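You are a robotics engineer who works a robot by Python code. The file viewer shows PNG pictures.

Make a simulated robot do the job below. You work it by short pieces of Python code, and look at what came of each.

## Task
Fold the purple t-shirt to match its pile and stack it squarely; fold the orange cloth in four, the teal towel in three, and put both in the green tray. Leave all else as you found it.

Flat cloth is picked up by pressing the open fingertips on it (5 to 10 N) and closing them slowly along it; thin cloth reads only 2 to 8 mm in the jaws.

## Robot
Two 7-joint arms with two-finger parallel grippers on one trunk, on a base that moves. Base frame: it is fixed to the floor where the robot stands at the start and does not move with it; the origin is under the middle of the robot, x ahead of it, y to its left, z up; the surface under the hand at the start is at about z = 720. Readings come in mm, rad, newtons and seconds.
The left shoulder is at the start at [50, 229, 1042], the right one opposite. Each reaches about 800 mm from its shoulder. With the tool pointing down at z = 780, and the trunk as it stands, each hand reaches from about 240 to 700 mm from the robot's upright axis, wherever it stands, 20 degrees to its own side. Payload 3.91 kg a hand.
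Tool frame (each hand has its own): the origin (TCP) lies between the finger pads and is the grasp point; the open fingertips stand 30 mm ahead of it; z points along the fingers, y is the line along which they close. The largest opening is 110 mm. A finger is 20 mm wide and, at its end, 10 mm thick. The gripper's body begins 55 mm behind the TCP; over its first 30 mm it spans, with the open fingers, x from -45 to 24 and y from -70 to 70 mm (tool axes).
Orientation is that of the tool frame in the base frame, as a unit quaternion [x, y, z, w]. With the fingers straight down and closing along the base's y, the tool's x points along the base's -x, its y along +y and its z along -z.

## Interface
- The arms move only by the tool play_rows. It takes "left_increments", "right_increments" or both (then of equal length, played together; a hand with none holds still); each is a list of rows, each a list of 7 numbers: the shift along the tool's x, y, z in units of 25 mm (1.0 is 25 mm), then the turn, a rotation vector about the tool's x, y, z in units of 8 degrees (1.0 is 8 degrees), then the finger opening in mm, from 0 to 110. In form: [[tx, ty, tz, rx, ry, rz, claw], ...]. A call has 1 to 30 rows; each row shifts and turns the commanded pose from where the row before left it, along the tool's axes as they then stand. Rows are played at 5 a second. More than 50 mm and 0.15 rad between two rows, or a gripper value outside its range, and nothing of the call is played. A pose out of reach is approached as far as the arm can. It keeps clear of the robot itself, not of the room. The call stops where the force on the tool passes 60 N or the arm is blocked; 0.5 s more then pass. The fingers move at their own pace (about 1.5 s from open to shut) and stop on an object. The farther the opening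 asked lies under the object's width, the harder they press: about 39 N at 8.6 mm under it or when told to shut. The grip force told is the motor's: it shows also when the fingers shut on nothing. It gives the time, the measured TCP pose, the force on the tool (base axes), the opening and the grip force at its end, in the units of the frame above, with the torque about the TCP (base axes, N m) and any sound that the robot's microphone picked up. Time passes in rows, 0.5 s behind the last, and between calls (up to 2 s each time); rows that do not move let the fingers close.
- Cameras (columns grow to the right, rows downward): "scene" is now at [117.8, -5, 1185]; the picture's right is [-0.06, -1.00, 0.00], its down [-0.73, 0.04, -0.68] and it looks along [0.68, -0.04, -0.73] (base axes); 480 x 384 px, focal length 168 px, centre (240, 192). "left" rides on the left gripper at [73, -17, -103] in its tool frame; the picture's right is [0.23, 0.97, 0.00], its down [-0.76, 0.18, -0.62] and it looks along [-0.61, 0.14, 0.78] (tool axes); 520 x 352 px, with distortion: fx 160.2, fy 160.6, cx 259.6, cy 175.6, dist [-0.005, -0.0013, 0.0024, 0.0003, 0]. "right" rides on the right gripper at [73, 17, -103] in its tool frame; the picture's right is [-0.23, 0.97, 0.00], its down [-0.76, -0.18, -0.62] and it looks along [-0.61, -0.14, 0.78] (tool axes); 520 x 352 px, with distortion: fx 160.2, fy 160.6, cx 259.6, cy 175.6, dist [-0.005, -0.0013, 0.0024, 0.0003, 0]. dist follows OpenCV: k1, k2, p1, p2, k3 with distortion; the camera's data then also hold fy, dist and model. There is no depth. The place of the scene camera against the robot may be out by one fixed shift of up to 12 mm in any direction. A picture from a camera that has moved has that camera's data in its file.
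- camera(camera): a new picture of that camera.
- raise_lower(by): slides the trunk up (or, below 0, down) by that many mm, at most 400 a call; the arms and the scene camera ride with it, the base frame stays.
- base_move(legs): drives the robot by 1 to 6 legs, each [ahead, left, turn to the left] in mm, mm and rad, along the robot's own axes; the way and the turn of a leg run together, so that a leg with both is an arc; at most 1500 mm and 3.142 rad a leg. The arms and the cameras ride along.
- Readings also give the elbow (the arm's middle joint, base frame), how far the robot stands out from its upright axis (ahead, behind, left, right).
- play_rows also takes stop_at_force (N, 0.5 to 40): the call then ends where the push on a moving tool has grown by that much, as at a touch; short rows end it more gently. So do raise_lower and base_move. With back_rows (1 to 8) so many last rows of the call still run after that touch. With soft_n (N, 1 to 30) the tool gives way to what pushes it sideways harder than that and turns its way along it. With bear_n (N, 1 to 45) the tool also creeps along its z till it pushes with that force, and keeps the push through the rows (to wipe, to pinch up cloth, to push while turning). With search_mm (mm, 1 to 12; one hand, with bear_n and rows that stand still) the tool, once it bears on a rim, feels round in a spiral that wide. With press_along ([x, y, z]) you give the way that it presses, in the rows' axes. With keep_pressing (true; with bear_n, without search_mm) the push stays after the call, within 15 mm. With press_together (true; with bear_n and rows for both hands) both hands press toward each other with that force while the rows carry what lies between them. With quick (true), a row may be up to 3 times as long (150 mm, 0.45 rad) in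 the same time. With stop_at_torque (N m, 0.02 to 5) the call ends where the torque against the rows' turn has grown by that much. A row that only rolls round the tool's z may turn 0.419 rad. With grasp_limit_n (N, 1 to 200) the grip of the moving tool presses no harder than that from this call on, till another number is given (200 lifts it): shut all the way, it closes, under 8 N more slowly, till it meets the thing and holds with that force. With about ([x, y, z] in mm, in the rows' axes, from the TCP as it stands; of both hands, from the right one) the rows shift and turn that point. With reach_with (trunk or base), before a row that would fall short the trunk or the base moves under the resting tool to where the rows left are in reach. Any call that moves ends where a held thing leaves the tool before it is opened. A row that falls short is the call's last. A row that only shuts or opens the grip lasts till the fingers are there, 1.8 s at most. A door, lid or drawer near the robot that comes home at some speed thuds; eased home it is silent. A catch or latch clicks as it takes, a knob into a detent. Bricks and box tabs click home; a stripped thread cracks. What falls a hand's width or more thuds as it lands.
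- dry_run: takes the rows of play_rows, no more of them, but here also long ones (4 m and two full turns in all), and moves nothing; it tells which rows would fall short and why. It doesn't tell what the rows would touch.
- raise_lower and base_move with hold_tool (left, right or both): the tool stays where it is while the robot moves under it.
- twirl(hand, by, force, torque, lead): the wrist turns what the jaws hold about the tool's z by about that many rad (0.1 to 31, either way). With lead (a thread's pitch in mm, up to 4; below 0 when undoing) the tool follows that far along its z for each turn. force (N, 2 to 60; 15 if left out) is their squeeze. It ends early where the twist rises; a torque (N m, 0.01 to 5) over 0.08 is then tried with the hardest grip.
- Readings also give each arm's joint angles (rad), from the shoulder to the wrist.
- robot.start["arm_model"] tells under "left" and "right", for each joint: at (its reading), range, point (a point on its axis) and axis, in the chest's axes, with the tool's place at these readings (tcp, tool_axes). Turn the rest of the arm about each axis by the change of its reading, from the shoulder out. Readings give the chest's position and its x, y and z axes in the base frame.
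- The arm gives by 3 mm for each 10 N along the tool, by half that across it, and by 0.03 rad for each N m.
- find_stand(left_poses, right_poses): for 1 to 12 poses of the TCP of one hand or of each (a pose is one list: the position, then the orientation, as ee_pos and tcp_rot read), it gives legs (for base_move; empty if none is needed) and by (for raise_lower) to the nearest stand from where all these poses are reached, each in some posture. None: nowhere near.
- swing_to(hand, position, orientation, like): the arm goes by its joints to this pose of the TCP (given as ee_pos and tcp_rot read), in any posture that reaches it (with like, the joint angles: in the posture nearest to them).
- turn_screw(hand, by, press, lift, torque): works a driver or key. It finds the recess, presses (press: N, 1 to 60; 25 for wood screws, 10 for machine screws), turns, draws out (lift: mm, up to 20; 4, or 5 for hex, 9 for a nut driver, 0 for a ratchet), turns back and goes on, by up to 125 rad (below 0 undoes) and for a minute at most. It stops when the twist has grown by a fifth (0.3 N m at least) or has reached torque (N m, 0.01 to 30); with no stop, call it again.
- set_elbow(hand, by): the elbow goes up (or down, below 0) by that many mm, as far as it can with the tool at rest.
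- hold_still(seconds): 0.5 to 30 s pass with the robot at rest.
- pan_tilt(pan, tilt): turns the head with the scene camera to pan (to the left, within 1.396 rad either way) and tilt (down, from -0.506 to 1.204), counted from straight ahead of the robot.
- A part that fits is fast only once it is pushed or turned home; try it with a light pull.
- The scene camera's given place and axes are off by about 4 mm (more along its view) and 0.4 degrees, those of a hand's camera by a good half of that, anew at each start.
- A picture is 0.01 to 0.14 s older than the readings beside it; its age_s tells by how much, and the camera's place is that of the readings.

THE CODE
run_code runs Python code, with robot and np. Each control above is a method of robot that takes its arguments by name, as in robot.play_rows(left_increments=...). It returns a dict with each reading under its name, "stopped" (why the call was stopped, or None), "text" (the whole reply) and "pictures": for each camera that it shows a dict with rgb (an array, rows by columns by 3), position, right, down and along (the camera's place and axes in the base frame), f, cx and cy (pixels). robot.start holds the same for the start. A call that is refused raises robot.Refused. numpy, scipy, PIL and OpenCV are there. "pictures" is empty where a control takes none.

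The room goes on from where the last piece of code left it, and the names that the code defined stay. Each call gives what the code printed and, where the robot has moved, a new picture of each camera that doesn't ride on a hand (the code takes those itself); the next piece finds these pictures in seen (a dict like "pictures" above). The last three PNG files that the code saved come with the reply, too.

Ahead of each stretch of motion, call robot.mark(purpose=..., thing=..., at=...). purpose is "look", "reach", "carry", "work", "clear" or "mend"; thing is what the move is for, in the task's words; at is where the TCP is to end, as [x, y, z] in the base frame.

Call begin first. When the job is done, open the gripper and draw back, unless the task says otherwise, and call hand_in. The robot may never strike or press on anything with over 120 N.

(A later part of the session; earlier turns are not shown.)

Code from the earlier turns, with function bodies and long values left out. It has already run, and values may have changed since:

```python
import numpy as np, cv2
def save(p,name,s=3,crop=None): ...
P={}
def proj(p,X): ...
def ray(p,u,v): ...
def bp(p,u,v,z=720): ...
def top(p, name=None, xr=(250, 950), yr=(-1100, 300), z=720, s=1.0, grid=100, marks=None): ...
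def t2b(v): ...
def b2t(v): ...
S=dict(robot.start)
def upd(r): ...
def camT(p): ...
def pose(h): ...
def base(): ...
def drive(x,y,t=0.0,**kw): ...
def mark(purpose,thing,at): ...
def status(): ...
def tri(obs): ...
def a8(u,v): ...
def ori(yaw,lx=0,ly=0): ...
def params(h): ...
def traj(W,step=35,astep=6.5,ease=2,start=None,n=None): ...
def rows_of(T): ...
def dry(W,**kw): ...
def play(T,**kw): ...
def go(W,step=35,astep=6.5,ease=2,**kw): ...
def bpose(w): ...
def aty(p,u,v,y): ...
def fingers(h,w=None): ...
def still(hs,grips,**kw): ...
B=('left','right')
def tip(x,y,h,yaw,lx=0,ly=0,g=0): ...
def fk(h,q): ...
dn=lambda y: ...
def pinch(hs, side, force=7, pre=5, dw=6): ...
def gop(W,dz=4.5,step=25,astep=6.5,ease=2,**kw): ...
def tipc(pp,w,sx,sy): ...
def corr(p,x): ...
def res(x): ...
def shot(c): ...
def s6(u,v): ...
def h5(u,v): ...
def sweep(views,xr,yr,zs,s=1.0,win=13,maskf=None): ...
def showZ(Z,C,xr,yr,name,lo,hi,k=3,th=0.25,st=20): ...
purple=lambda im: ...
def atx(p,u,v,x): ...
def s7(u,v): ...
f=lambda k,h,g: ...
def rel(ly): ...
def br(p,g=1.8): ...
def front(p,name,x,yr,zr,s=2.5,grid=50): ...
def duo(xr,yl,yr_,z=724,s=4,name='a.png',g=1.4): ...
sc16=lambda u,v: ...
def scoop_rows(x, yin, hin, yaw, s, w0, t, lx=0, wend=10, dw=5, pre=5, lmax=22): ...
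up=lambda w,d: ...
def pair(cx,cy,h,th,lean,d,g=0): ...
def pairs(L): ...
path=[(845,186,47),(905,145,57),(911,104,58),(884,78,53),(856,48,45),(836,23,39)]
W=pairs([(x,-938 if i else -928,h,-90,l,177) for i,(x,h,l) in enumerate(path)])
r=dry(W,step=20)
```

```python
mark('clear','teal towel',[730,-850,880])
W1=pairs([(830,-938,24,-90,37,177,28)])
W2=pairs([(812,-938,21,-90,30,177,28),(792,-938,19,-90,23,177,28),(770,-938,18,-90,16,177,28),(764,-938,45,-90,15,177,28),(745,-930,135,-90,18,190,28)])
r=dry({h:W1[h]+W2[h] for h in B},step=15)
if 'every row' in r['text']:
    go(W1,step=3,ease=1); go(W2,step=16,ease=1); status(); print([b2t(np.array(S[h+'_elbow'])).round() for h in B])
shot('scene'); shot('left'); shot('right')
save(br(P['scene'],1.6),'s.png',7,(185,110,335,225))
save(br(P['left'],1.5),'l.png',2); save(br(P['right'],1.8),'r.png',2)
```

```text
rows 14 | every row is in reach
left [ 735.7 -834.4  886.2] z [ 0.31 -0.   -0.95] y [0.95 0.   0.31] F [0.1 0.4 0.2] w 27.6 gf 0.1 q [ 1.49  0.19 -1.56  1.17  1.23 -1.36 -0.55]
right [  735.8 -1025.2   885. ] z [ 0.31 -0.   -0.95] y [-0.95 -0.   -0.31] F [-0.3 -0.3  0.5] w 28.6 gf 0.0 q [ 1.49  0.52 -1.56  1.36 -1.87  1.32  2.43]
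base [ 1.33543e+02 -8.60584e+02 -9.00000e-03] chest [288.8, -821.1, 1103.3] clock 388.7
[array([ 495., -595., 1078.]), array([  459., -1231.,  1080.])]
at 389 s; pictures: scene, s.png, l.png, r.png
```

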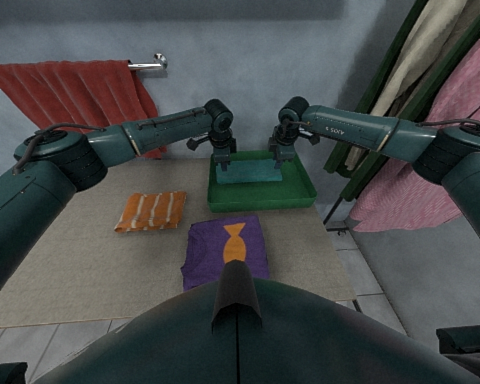

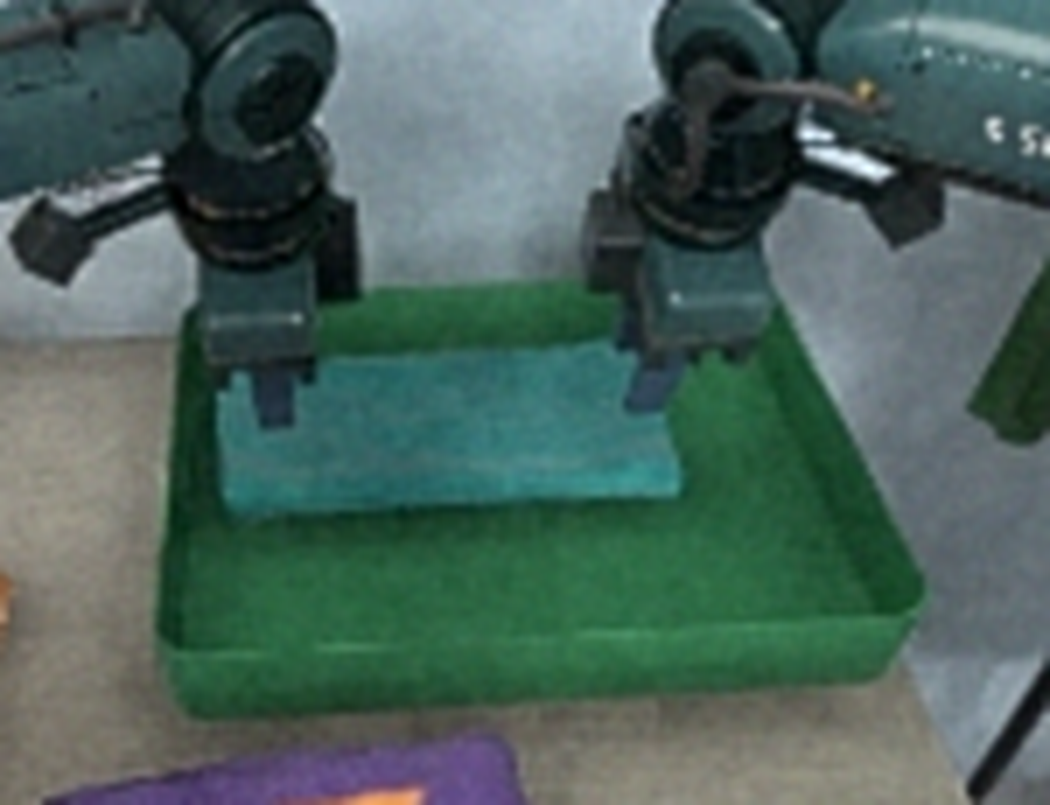

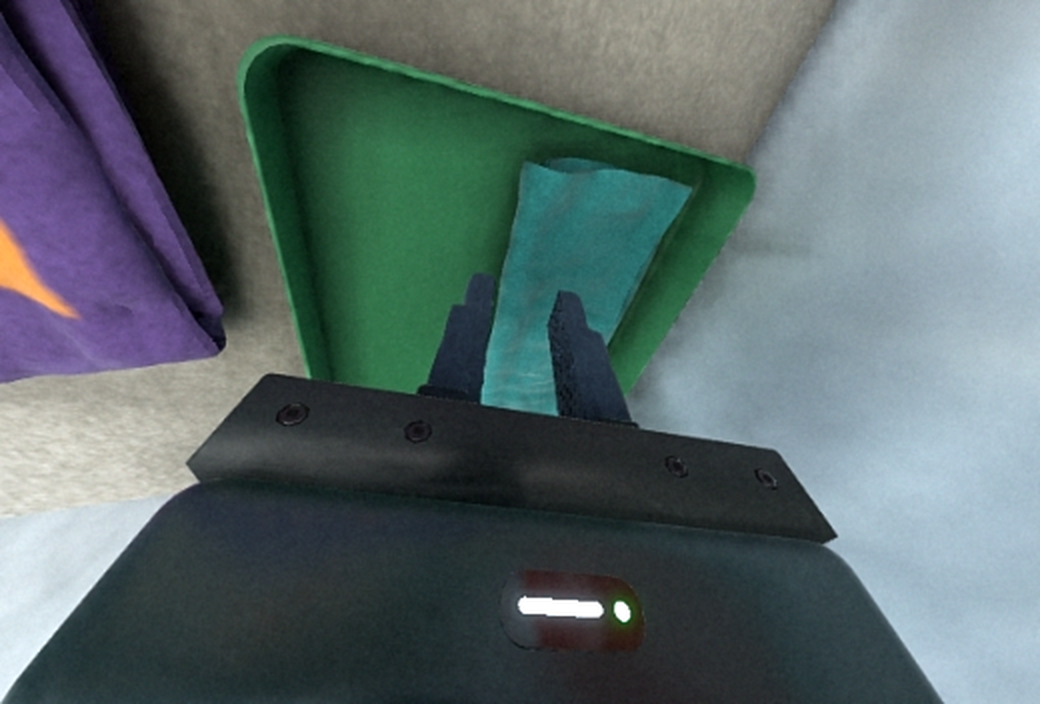

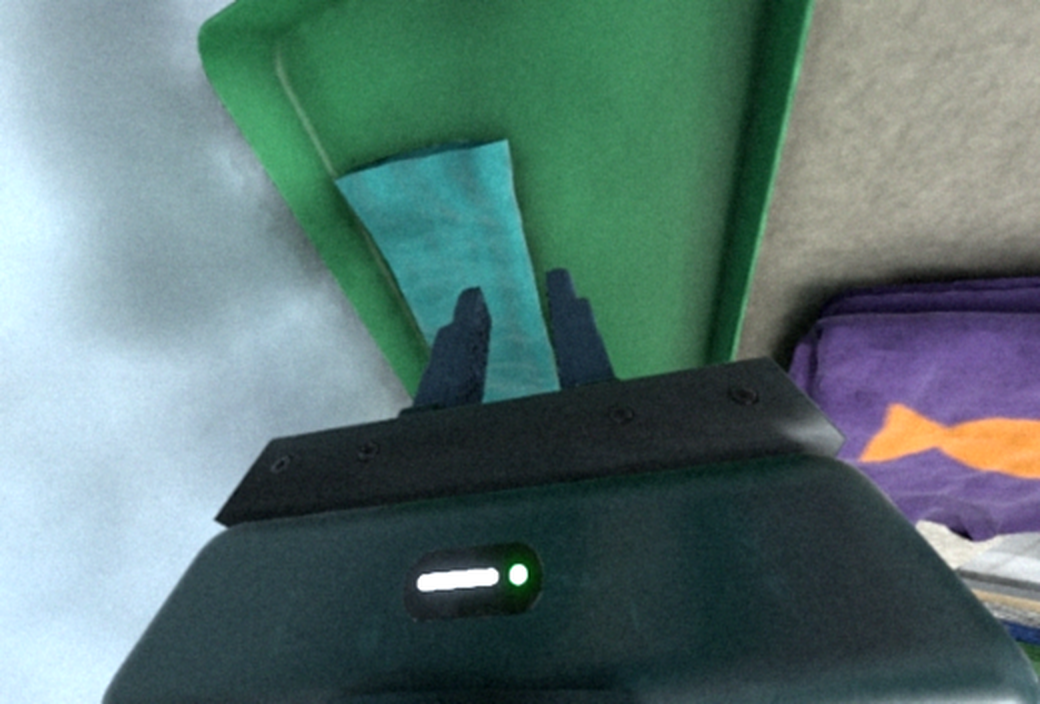

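```python
towel_tray={k:P[k] for k in P}
save(br(P['left'],2.0),'l.png',11,(252,65,352,125)); save(br(P['right'],2.2),'r.png',11,(162,55,262,115))
duo({'left':(740,980),'right':(740,980)},(-920,-750),(-1130,-960),s=3.2,z=738,g=1.9)
L,R_,Sn=P['left'],P['right'],P['scene']
print('NL',tri([(L,523/2,162/2),(Sn,185+226/7,110+505/7)]),'NR',tri([(R_,508/2,140/2),(Sn,185+681/7,110+480/7)]))
```

```text
NL (array([ 772.4, -794.9,  751.1]), [[0.2, 1.0], [-0.2, 0.1]]) NR (array([  777.5, -1078.6,   746.4]), [[-0.6, 1.4], [0.3, 0.2]])
at 389 s; pictures: l.png, r.png, a.png
```

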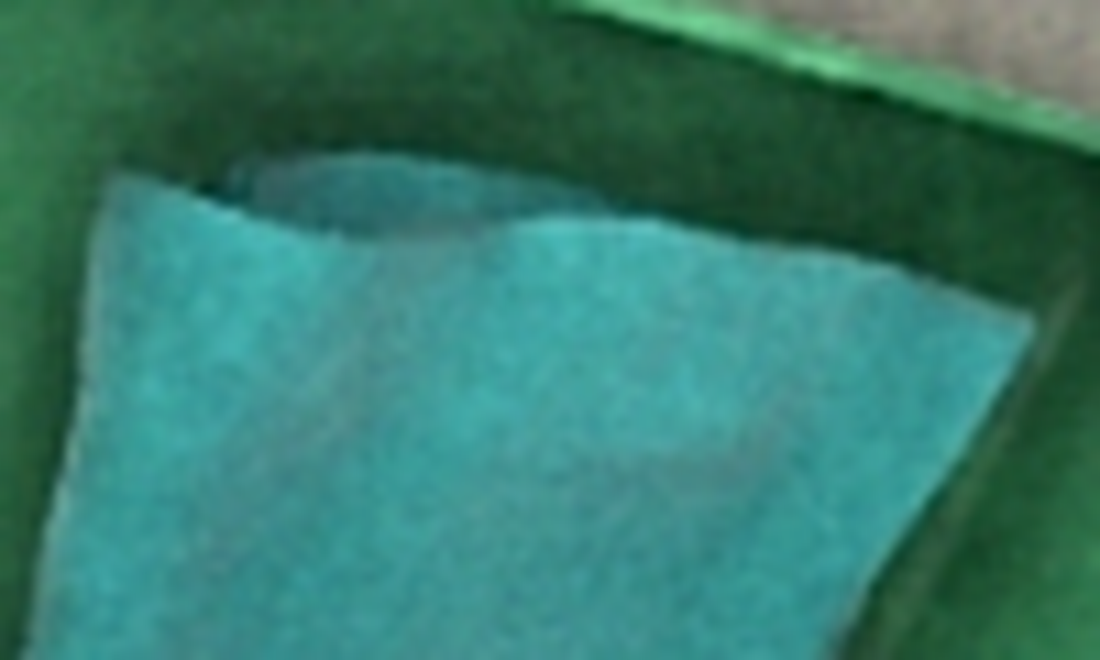

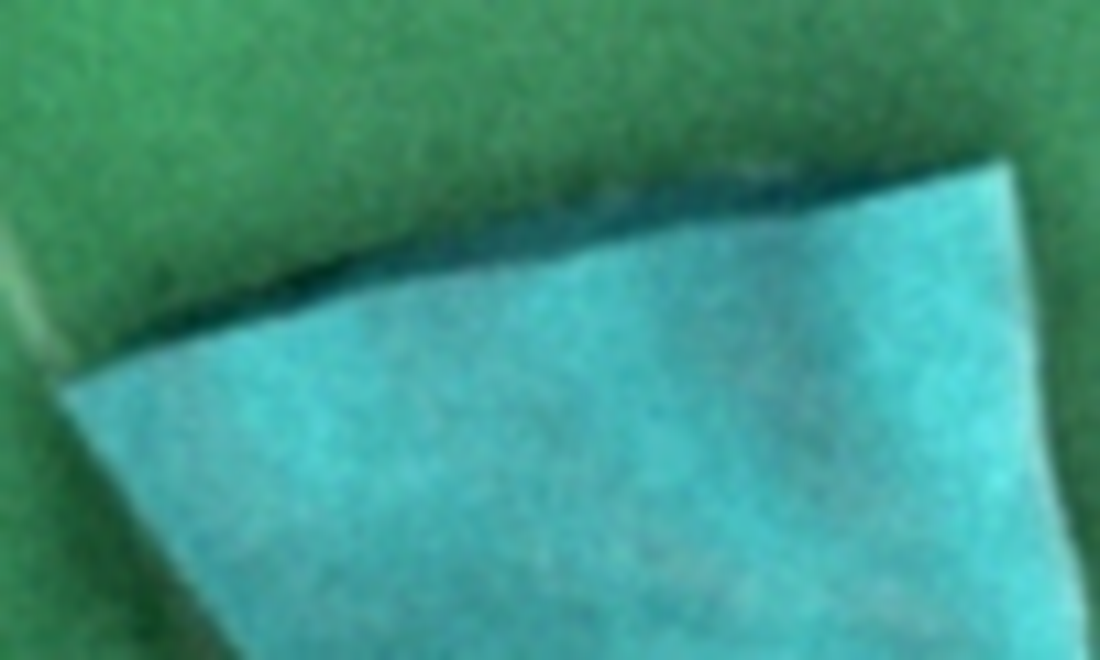

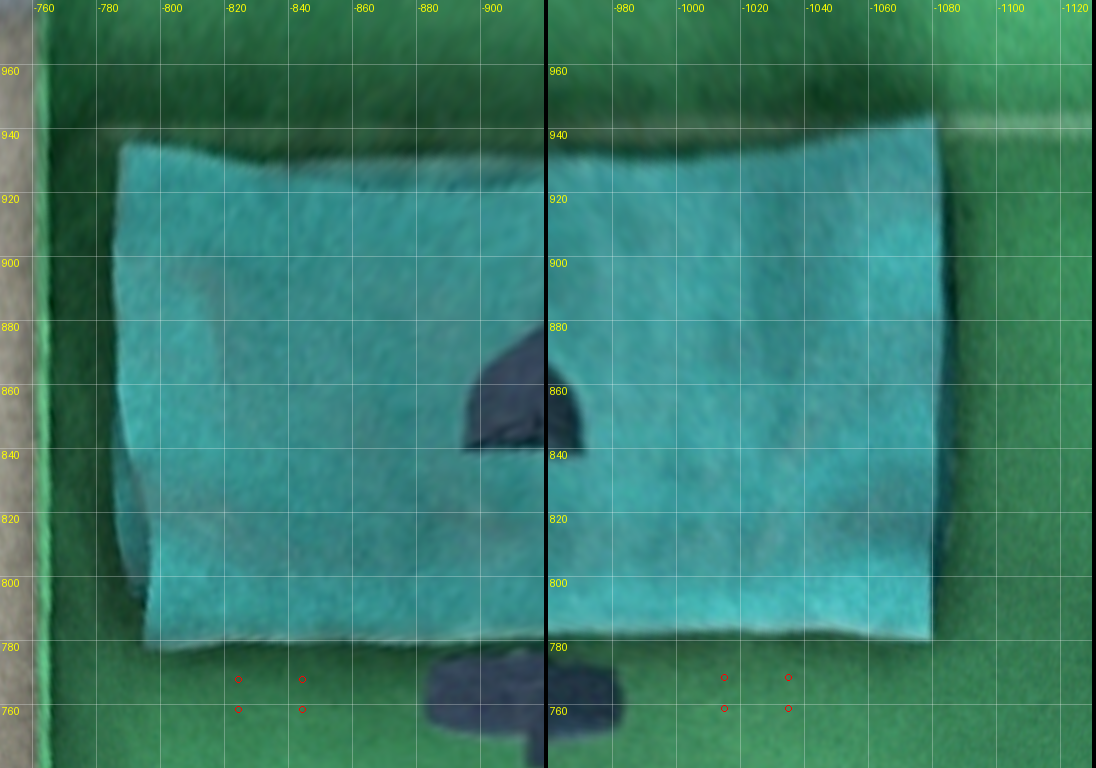

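```python
mark('work','teal towel',[785,-842,760])
W={'left':[tip(790,-842,60,-90,21,0,6),tip(797,-844,11,-90,21,0,6)],'right':[tip(790,-1028,60,-270,21,0,6),tip(797,-1028,11,-270,21,0,6)]}
r=dry(W,step=25)
if 'every row' in r['text']:
    go(W,step=25); still(B,[6]*3,bear_n=6); status()
    mark('reach','orange cloth',[600,-650,770])
    # up, then round to the near/far pair for the orange cloth (base will step left by about 230)
    W2={'left':[tip(790,-842,50,-90,20,0,6),tip(735,-838,120,-75,12,0,25),tip(650,-850,135,-35,3,0,44),tip(606,-872,130,0,0,0,50)],
        'right':[tip(790,-1028,50,-270,20,0,6),tip(760,-1005,120,-255,14,0,25),tip(745,-935,135,-215,6,0,44),tip(728,-880,130,-180,0,0,50)]}
    r=dry(W2,astep=8)
    if 'every row' in r['text']:
        gop(W2,dz=3,step=35,astep=8); status()
shot('scene'); shot('left'); shot('right')
save(br(P['scene'],1.6),'s.png',2)
save(br(P['left'],1.5),'l.png',2); save(br(P['right'],1.8),'r.png',2)
```

```text
rows 8 | every row is in reach
left [ 785.8 -844.7  761.9] z [ 0.36  0.   -0.93] y [ 0.93 -0.    0.36] F [-0.7  1.1  5.4] w 5.6 gf 0.1 q [ 1.27 -0.07 -1.58  0.58  1.13 -1.06 -0.79]
right [  786.7 -1027.    763.8] z [ 0.37  0.   -0.93] y [-0.93  0.   -0.37] F [-0.4 -0.8  5.9] w 5.0 gf 0.1 q [ 1.28  0.34 -1.59  0.94 -1.98  1.02  2.28]
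base [ 1.33543e+02 -8.60584e+02 -9.00000e-03] chest [287.6, -821.3, 1103.2] clock 391.7
rows 16 | every row is in reach
left [ 607.  -870.8  882.7] z [-0.   -0.01 -1.  ] y [-0.    1.   -0.01] F [-0.4  0.2  0.5] w 49.7 gf 0.0 q [ 1.33  0.19 -1.35  1.45  1.31 -1.71  1.23]
right [ 728.1 -880.5  881.7] z [-0.01 -0.   -1.  ] y [ 0.01 -1.    0.  ] F [-0.3 -0.5  0. ] w 51.0 gf 0.1 q [ 1.5  -0.03 -1.55  0.7  -1.63  1.54  0.72]
base [ 1.33543e+02 -8.60584e+02 -9.00000e-03] chest [288.8, -821.2, 1103.6] clock 395.6
at 396 s; pictures: scene, s.png, l.png, r.png
```

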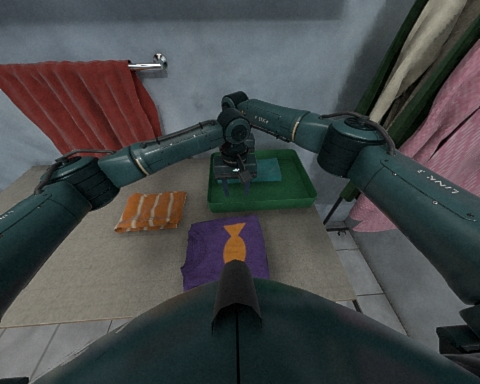

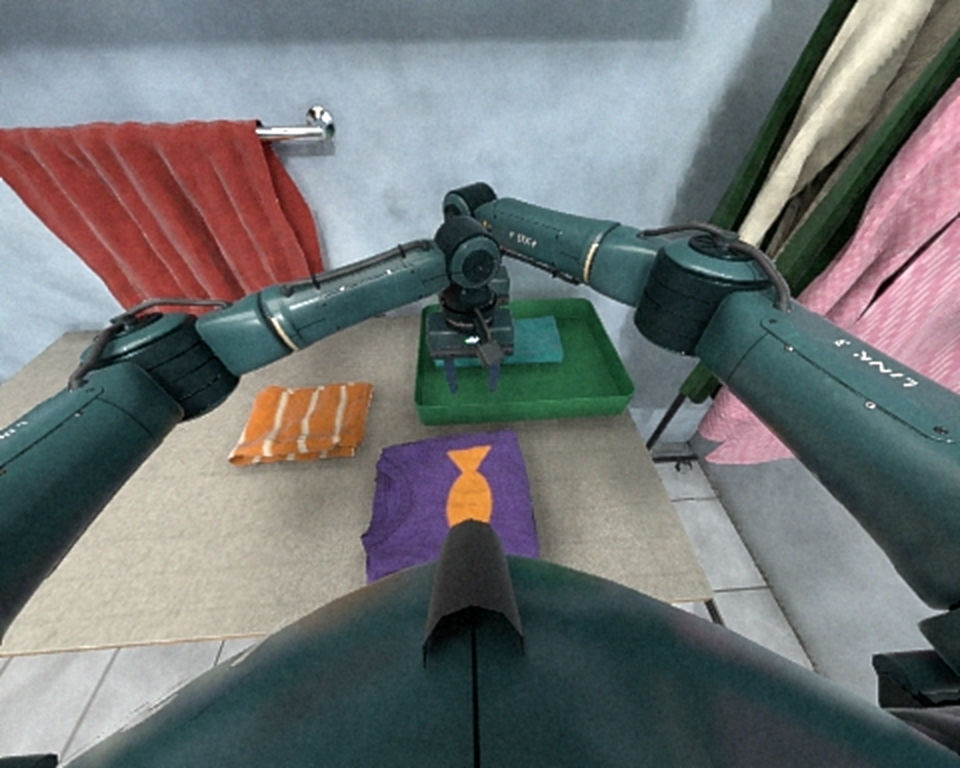

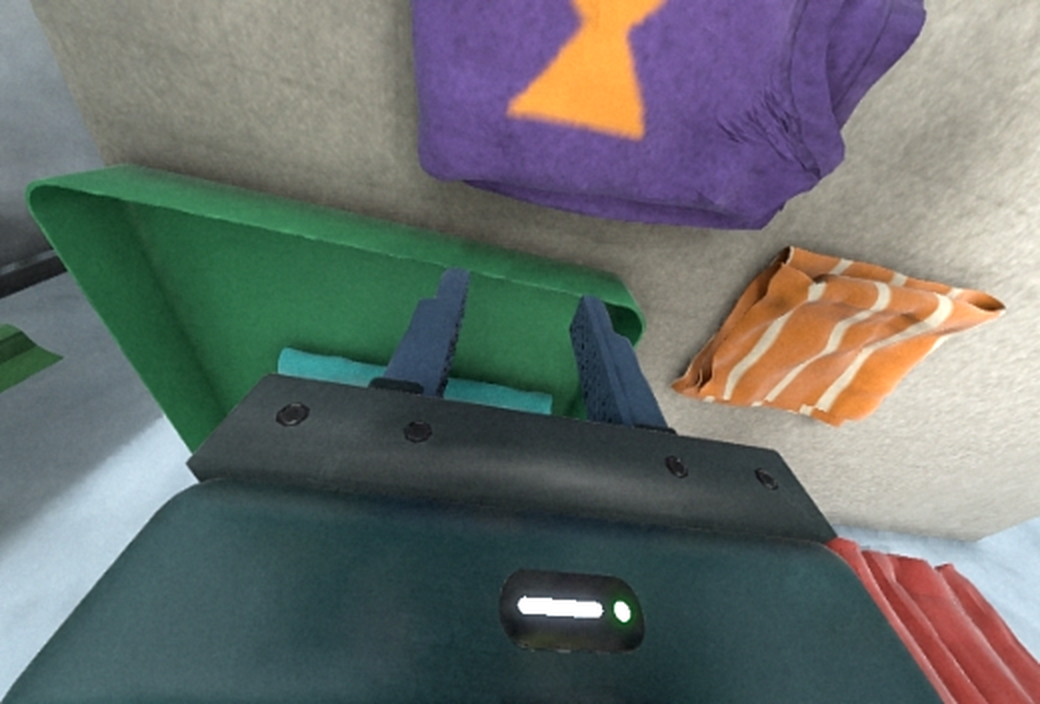

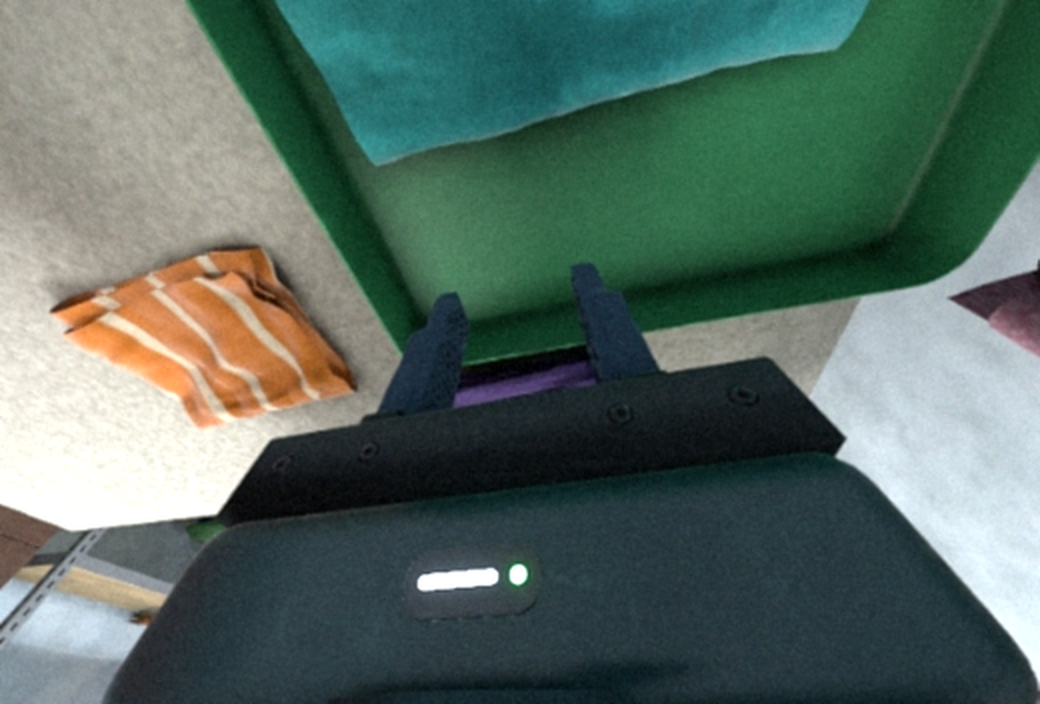

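```python
drive(131,-640,0.0); status()
W={'left':[tip(602,-640,55,0,2,5,50)],'right':[tip(723,-646,55,-180,2,5,50)]}
r=dry(W)
if 'every row' in r['text']: go(W,step=30); status()
shot('scene'); shot('left'); shot('right')
duo({'left':(550,690),'right':(650,790)},(-710,-570),(-710,-570),s=3.6,z=728,g=1.4)
save(br(P['left'],1.3),'l.png',2); save(br(P['right'],1.5),'r.png',2)
```

```text
left [ 605.2 -644.8  882.7] z [-0.   -0.01 -1.  ] y [-0.01  1.   -0.01] F [-0.1  0.   0.3] w 49.7 gf 0.1 q [ 1.33  0.19 -1.35  1.45  1.32 -1.71  1.23]
right [ 726.7 -653.3  881.7] z [-0.01 -0.   -1.  ] y [ 0.02 -1.    0.  ] F [ 0.4 -0.7  0. ] w 51.0 gf 0.1 q [ 1.5  -0.03 -1.55  0.7  -1.63  1.54  0.72]
base [ 1.33826e+02 -6.36942e+02 -3.00000e-03] chest [246.5, -603.1, 1103.4] clock 398.3
rows 5 | every row is in reach
left [ 601.  -641.8  806.4] z [ 0.03  0.09 -1.  ] y [-0.    1.    0.09] F [-0.2 -0.1  0.4] w 49.7 gf 0.0 q [ 1.23  0.15 -1.46  1.4   1.17 -1.64  1.23]
right [ 721.9 -648.   807.2] z [ 0.03  0.08 -1.  ] y [ 0.   -1.   -0.08] F [-0.4 -0.3  0.2] w 51.0 gf 0.0 q [ 1.37  0.02 -1.57  0.77 -1.67  1.35  0.75]
base [ 1.33880e+02 -6.36647e+02 -3.00000e-03] chest [246.5, -602.7, 1103.5] clock 399.6
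at 400 s; pictures: scene, a.png, l.png, r.png
```

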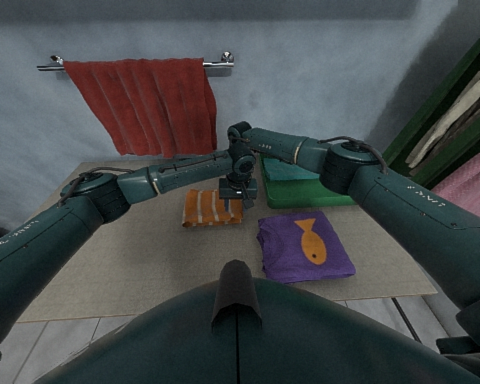

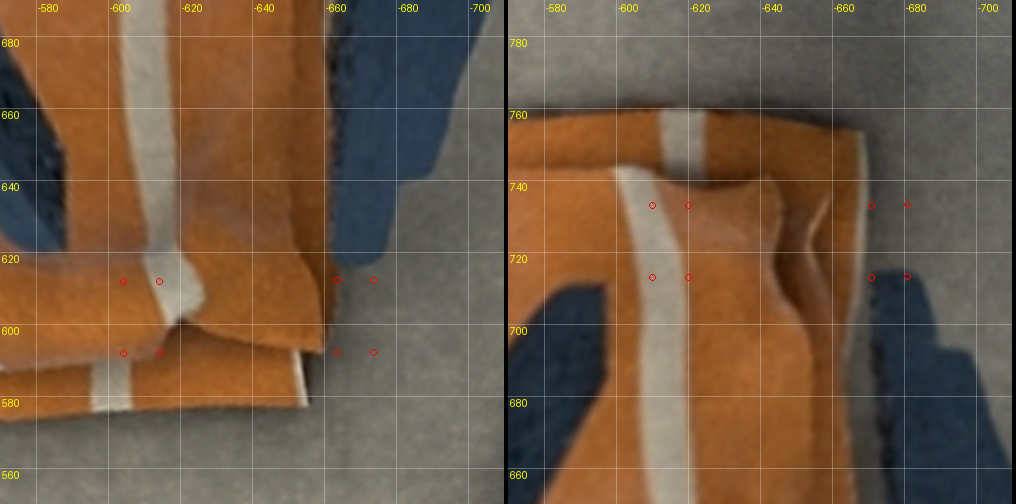

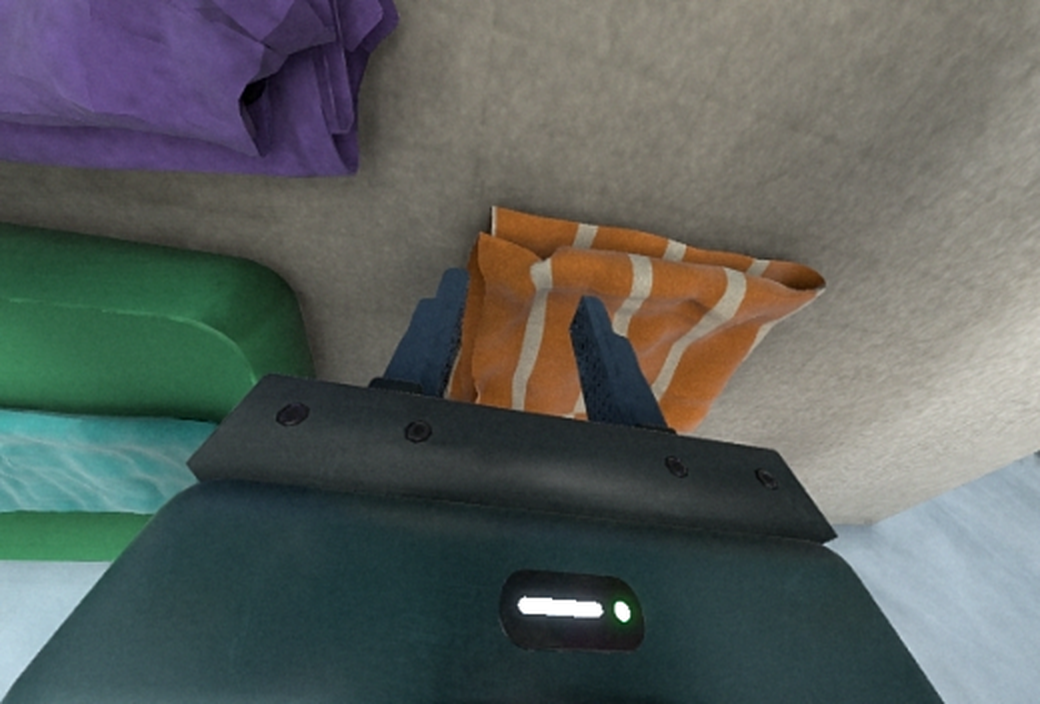

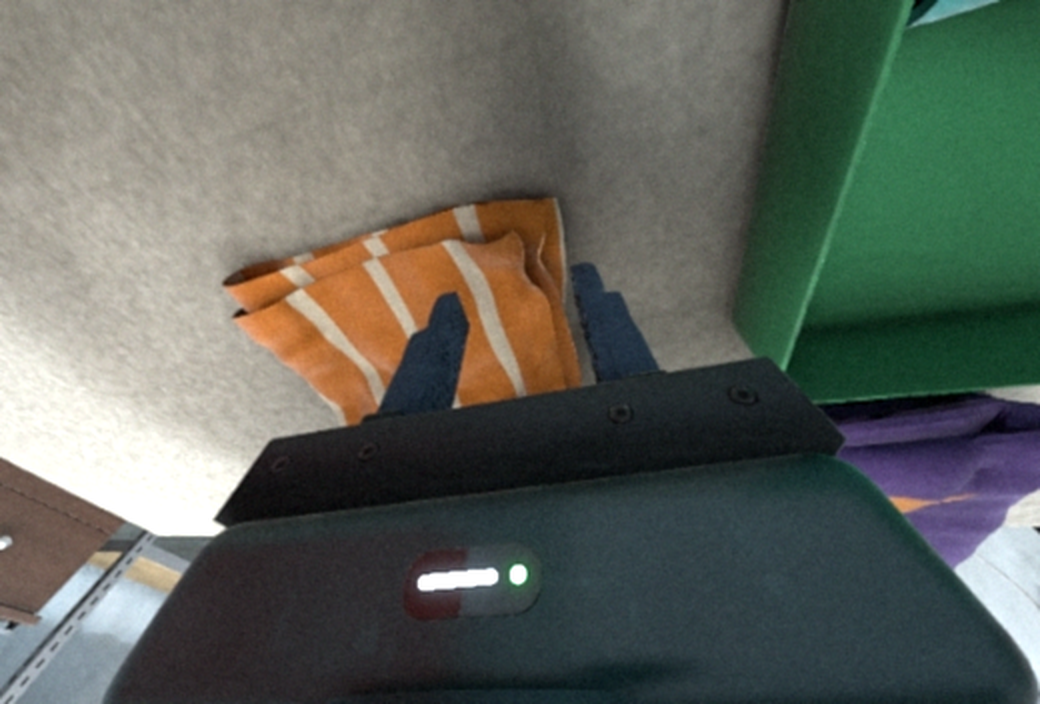

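```python
T={'left':scoop_rows(603,-609,10,0,+1,57,4.5,lx=2,wend=7,lmax=14),'right':scoop_rows(723,-618,12,-180,+1,57,4.5,lx=2,wend=7,lmax=14)}
W={h:[up(T[h][0],18),list(T[h][0])] for h in B}
r=dry({h:W[h]+[up(T[h][-1],-8)] for h in B},step=20)
if 'every row' in r['text']:
    go(W,step=18,ease=1)
    r=play(T,bear_n=7); status()
shot('left'); shot('right')
save(br(P['left'],1.4),'l.png',4,(150,40,380,210)); save(br(P['right'],1.6),'r.png',4,(150,40,380,210))
```

```text
rows 6 | every row is in reach
left off by [ 0.9 -1.1 -5.2]
right off by [ 0.4 -0.2 -5.6]
left [ 602.9 -620.8  755. ] z [ 0.05  0.23 -0.97] y [-0.    0.97  0.23] F [ 2.7 -2.7  8.2] w 8.4 gf 26.3 q [ 1.19  0.11 -1.57  1.29  1.09 -1.64  1.21]
right [ 722.3 -628.8  756.6] z [ 0.04  0.25 -0.97] y [ 0.   -0.97 -0.25] F [-0.7 -3.4  5.9] w 5.0 gf 27.3 q [ 1.25  0.   -1.52  0.68 -1.63  1.17  0.64]
base [ 1.33880e+02 -6.36647e+02 -3.00000e-03] chest [245.6, -603.2, 1103.0] clock 404.6
at 405 s; pictures: scene, l.png, r.png
```

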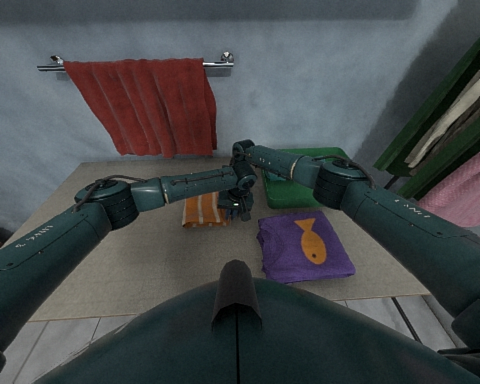

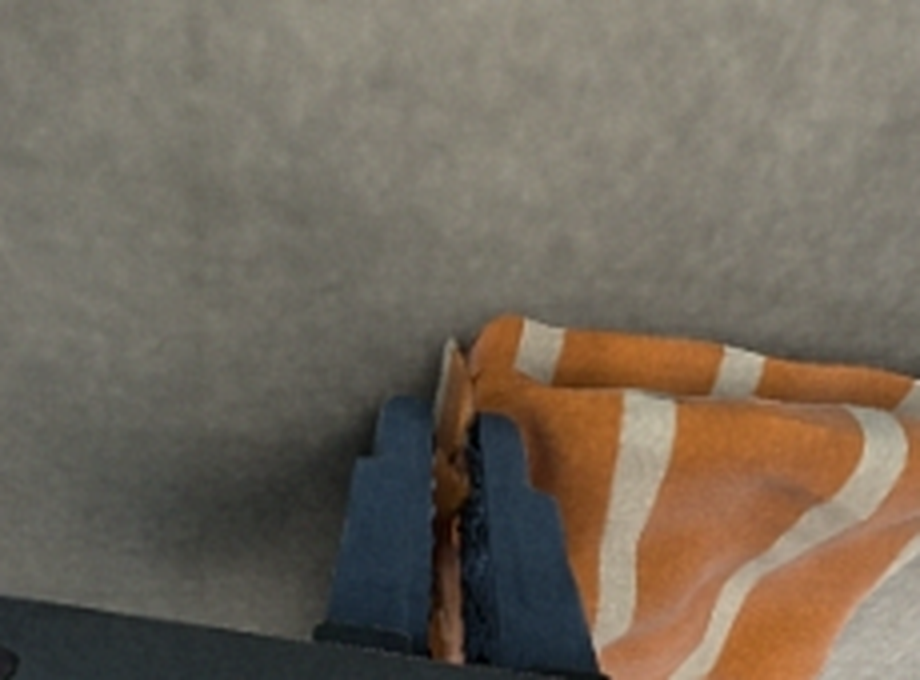

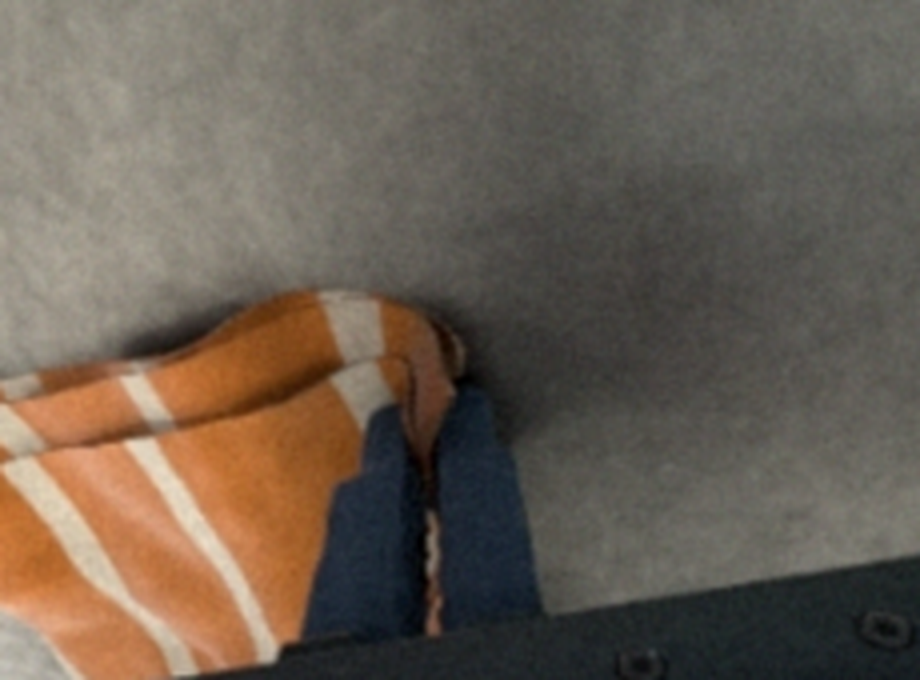

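```python
mark('carry','orange cloth',[666,-985,770])
pl=[(0,-600,60,3,14),(15,-575,150,9,15),(45,-562,230,16,19),(63,-560,262,19,21)]
W={'left':[tip(604+d,y,h,0,lx,ly) for d,y,h,lx,ly in pl],'right':[tip(723+d,y-8,h,-180,lx,ly) for d,y,h,lx,ly in pl]}
r=dry(W,step=28)
if 'every row' in r['text']:
    gop(W,step=28); status()
shot('scene'); shot('left'); shot('right')
save(br(P['scene'],1.4),'s.png',4,(130,60,370,250))
save(br(P['left'],1.3),'l.png',2); save(br(P['right'],1.4),'r.png',2)
```

```text
rows 12 | every row is in reach
left [ 659.8 -571.1 1010.3] z [ 0.31  0.36 -0.88] y [-0.06  0.93  0.36] F [ 1.3  0.5 -0.3] w 6.8 gf 19.9 q [ 1.85  0.21 -1.71  1.45  1.42 -1.77  1.18]
right [ 777.3 -577.9 1011.9] z [ 0.31  0.35 -0.88] y [ 0.06 -0.93 -0.35] F [-1.8 -0.4  0.1] w 4.3 gf 23.9 q [ 1.64 -0.04 -1.38  0.73 -1.62  1.26  0.77]
base [ 1.33880e+02 -6.36647e+02 -3.00000e-03] chest [246.6, -602.7, 1102.6] clock 407.6
at 408 s; pictures: scene, s.png, l.png, r.png
```

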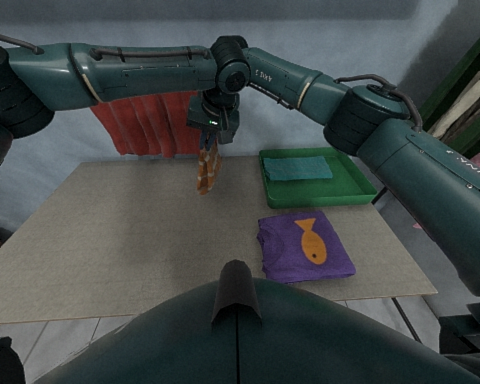

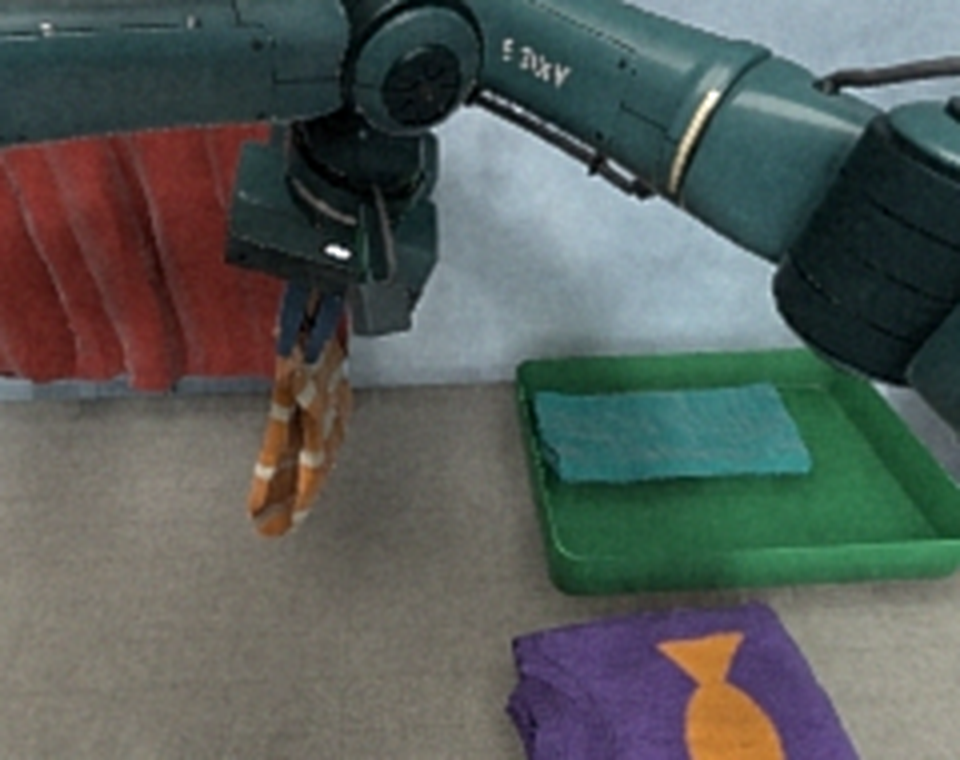

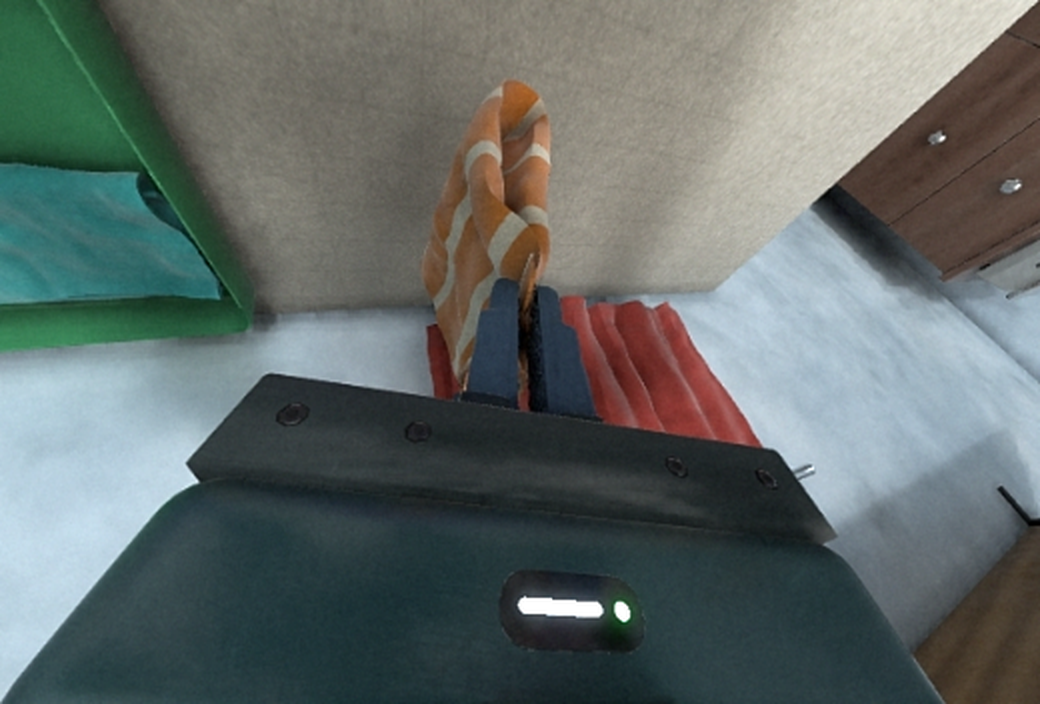

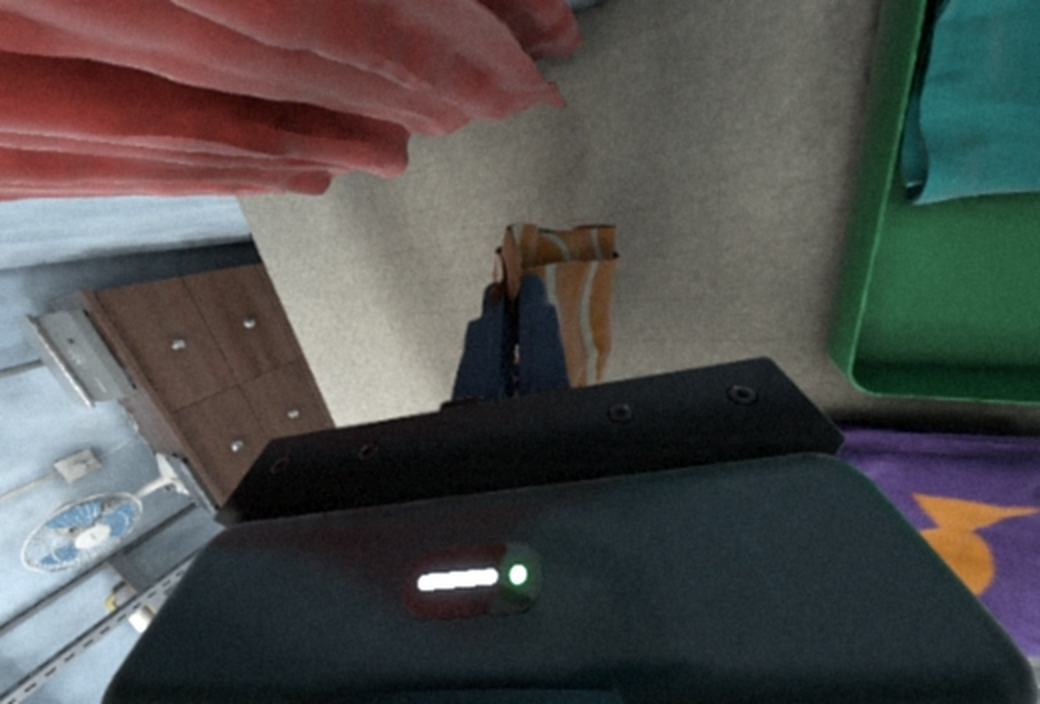

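```python
print('bottom',tri([(P['left'],256,40),(P['scene'],198,193.3)]), b2t(np.array(S['right_elbow'])).round())
drive(133,-892,0.0); status(); print(b2t(np.array(S['right_elbow'])).round())
shot('scene'); shot('left'); shot('right')
save(br(P['scene'],1.4),'s.png',4,(130,60,370,250))
save(br(P['left'],1.3),'l.png',2); save(br(P['right'],1.4),'r.png',2)
```

```text
bottom (array([ 637. , -521.5,  827.5]), [[3.8, 2.1], [1.6, 0.5]]) [ 491. -836. 1128.]
left [ 659.9 -823.4 1009.9] z [ 0.3   0.37 -0.88] y [-0.07  0.93  0.36] F [ 1.5  0.4 -0.4] w 6.8 gf 19.4 q [ 1.85  0.21 -1.71  1.45  1.42 -1.77  1.18]
right [ 777.3 -829.3 1011.7] z [ 0.31  0.36 -0.88] y [ 0.07 -0.93 -0.35] F [-1.7 -0.3  0.5] w 4.3 gf 23.5 q [ 1.64 -0.04 -1.38  0.73 -1.62  1.26  0.77]
base [ 1.33367e+02 -8.92479e+02  5.00000e-03] chest [293.9, -856.8, 1102.5] clock 411.7
[  494. -1090.  1128.]
at 412 s; pictures: scene, s.png, l.png, r.png
```

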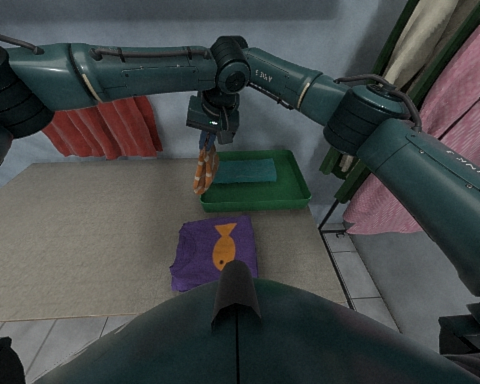

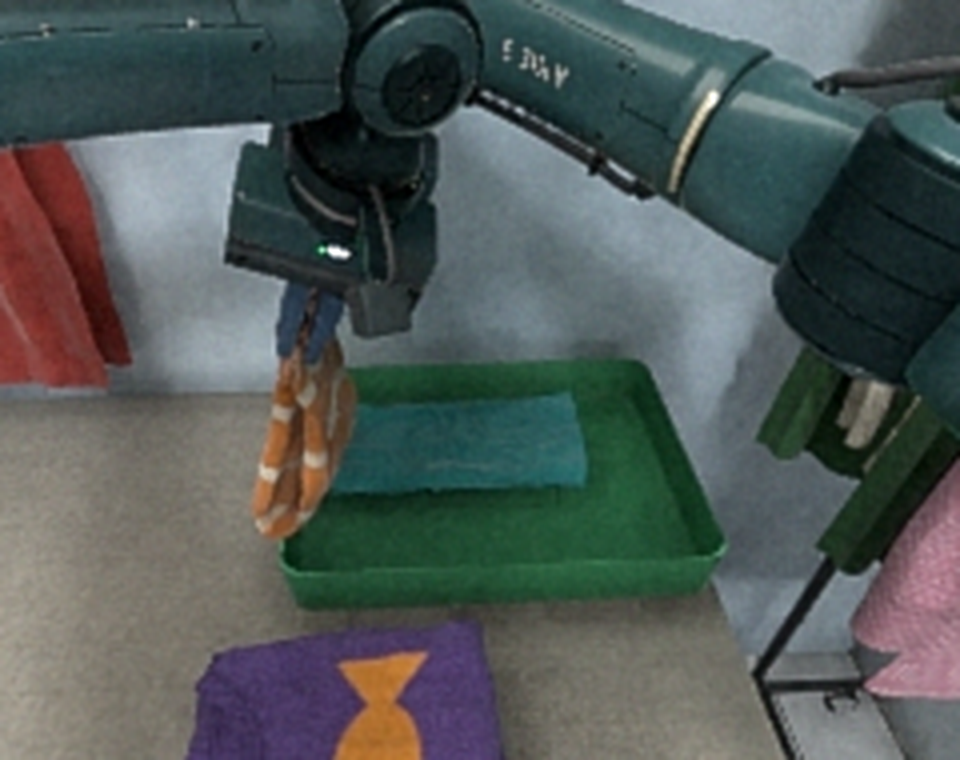

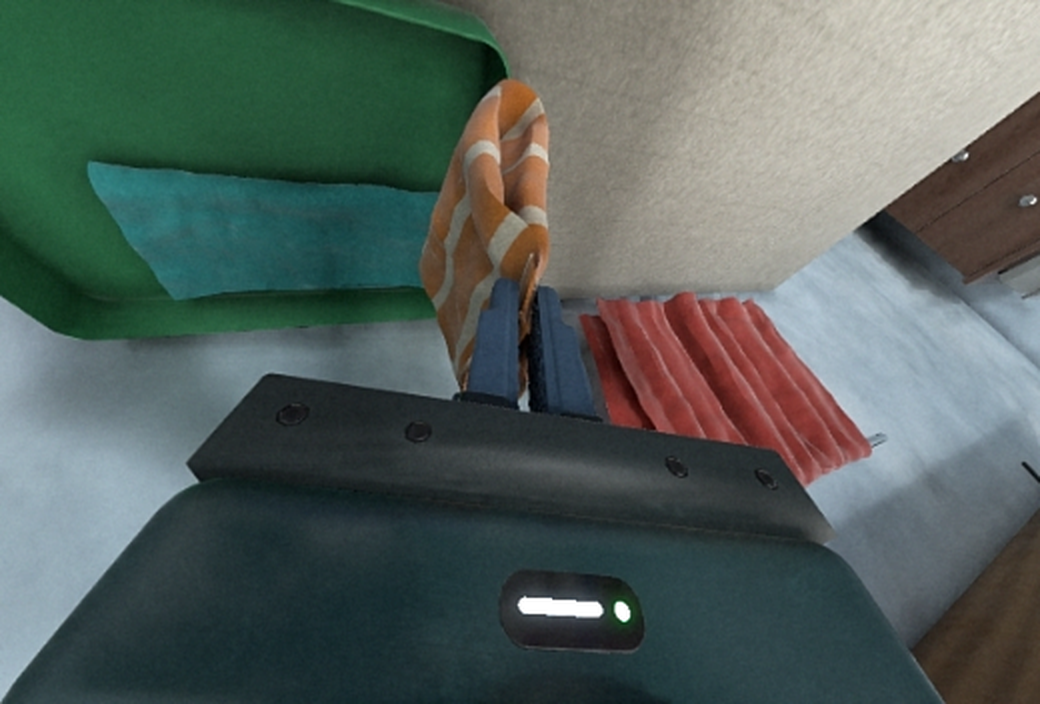

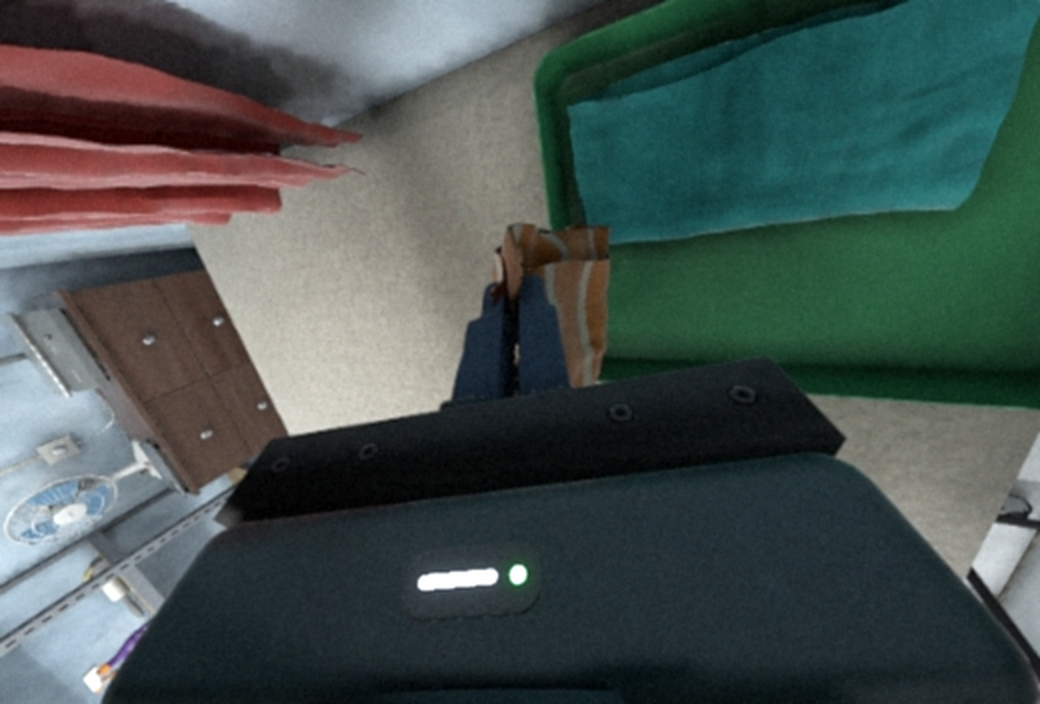

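```python
def lay(yend,lyend,lx):
    pl=[(678,-856,252,20,20,0),(677,-866,200,20,20,0),(674,-884,166,19,20,3),(671,yend+66,112,lx+1,18,6),(669,yend+26,62,lx,(18+lyend)/2,9),(668,yend,22,lx,lyend,11)]
    W={'left':[tip(x,y,h,0,a,b) for x,y,h,a,b,e in pl],'right':[tip(x+117,y-7,h+e,-180,a,b) for x,y,h,a,b,e in pl]}
    W1={'left':[tip(668,yend-10,23,0,lx,lyend-3,26)],'right':[tip(785,yend-17,33,-180,lx,lyend-3,26)]}
    W2={'left':[tip(668,yend-35,20,0,lx,lyend-10,26),tip(668,yend-62,18,0,lx,lyend-17,26),tip(668,yend-60,45,0,lx,lyend-17,26),tip(655,yend-20,125,0,lx,-4,26)],
        'right':[tip(785,yend-42,31,-180,lx,lyend-10,26),tip(785,yend-69,29,-180,lx,lyend-17,26),tip(785,yend-67,55,-180,lx,lyend-17,26),tip(778,yend-27,125,-180,lx,-4,26)]}
    return W,W1,W2
for a in [(-990,14,15),(-990,11,16),(-985,10,17),(-980,8,17)]:
    W,W1,W2=lay(*a); print(a); r=dry({h:W[h]+W1[h]+W2[h] for h in B},step=25)
    if 'every row' in r['text']: break
```

```text
(-990, 14, 15)
rows 22 | every row is in reach
at 412 s; pictures: scene
```

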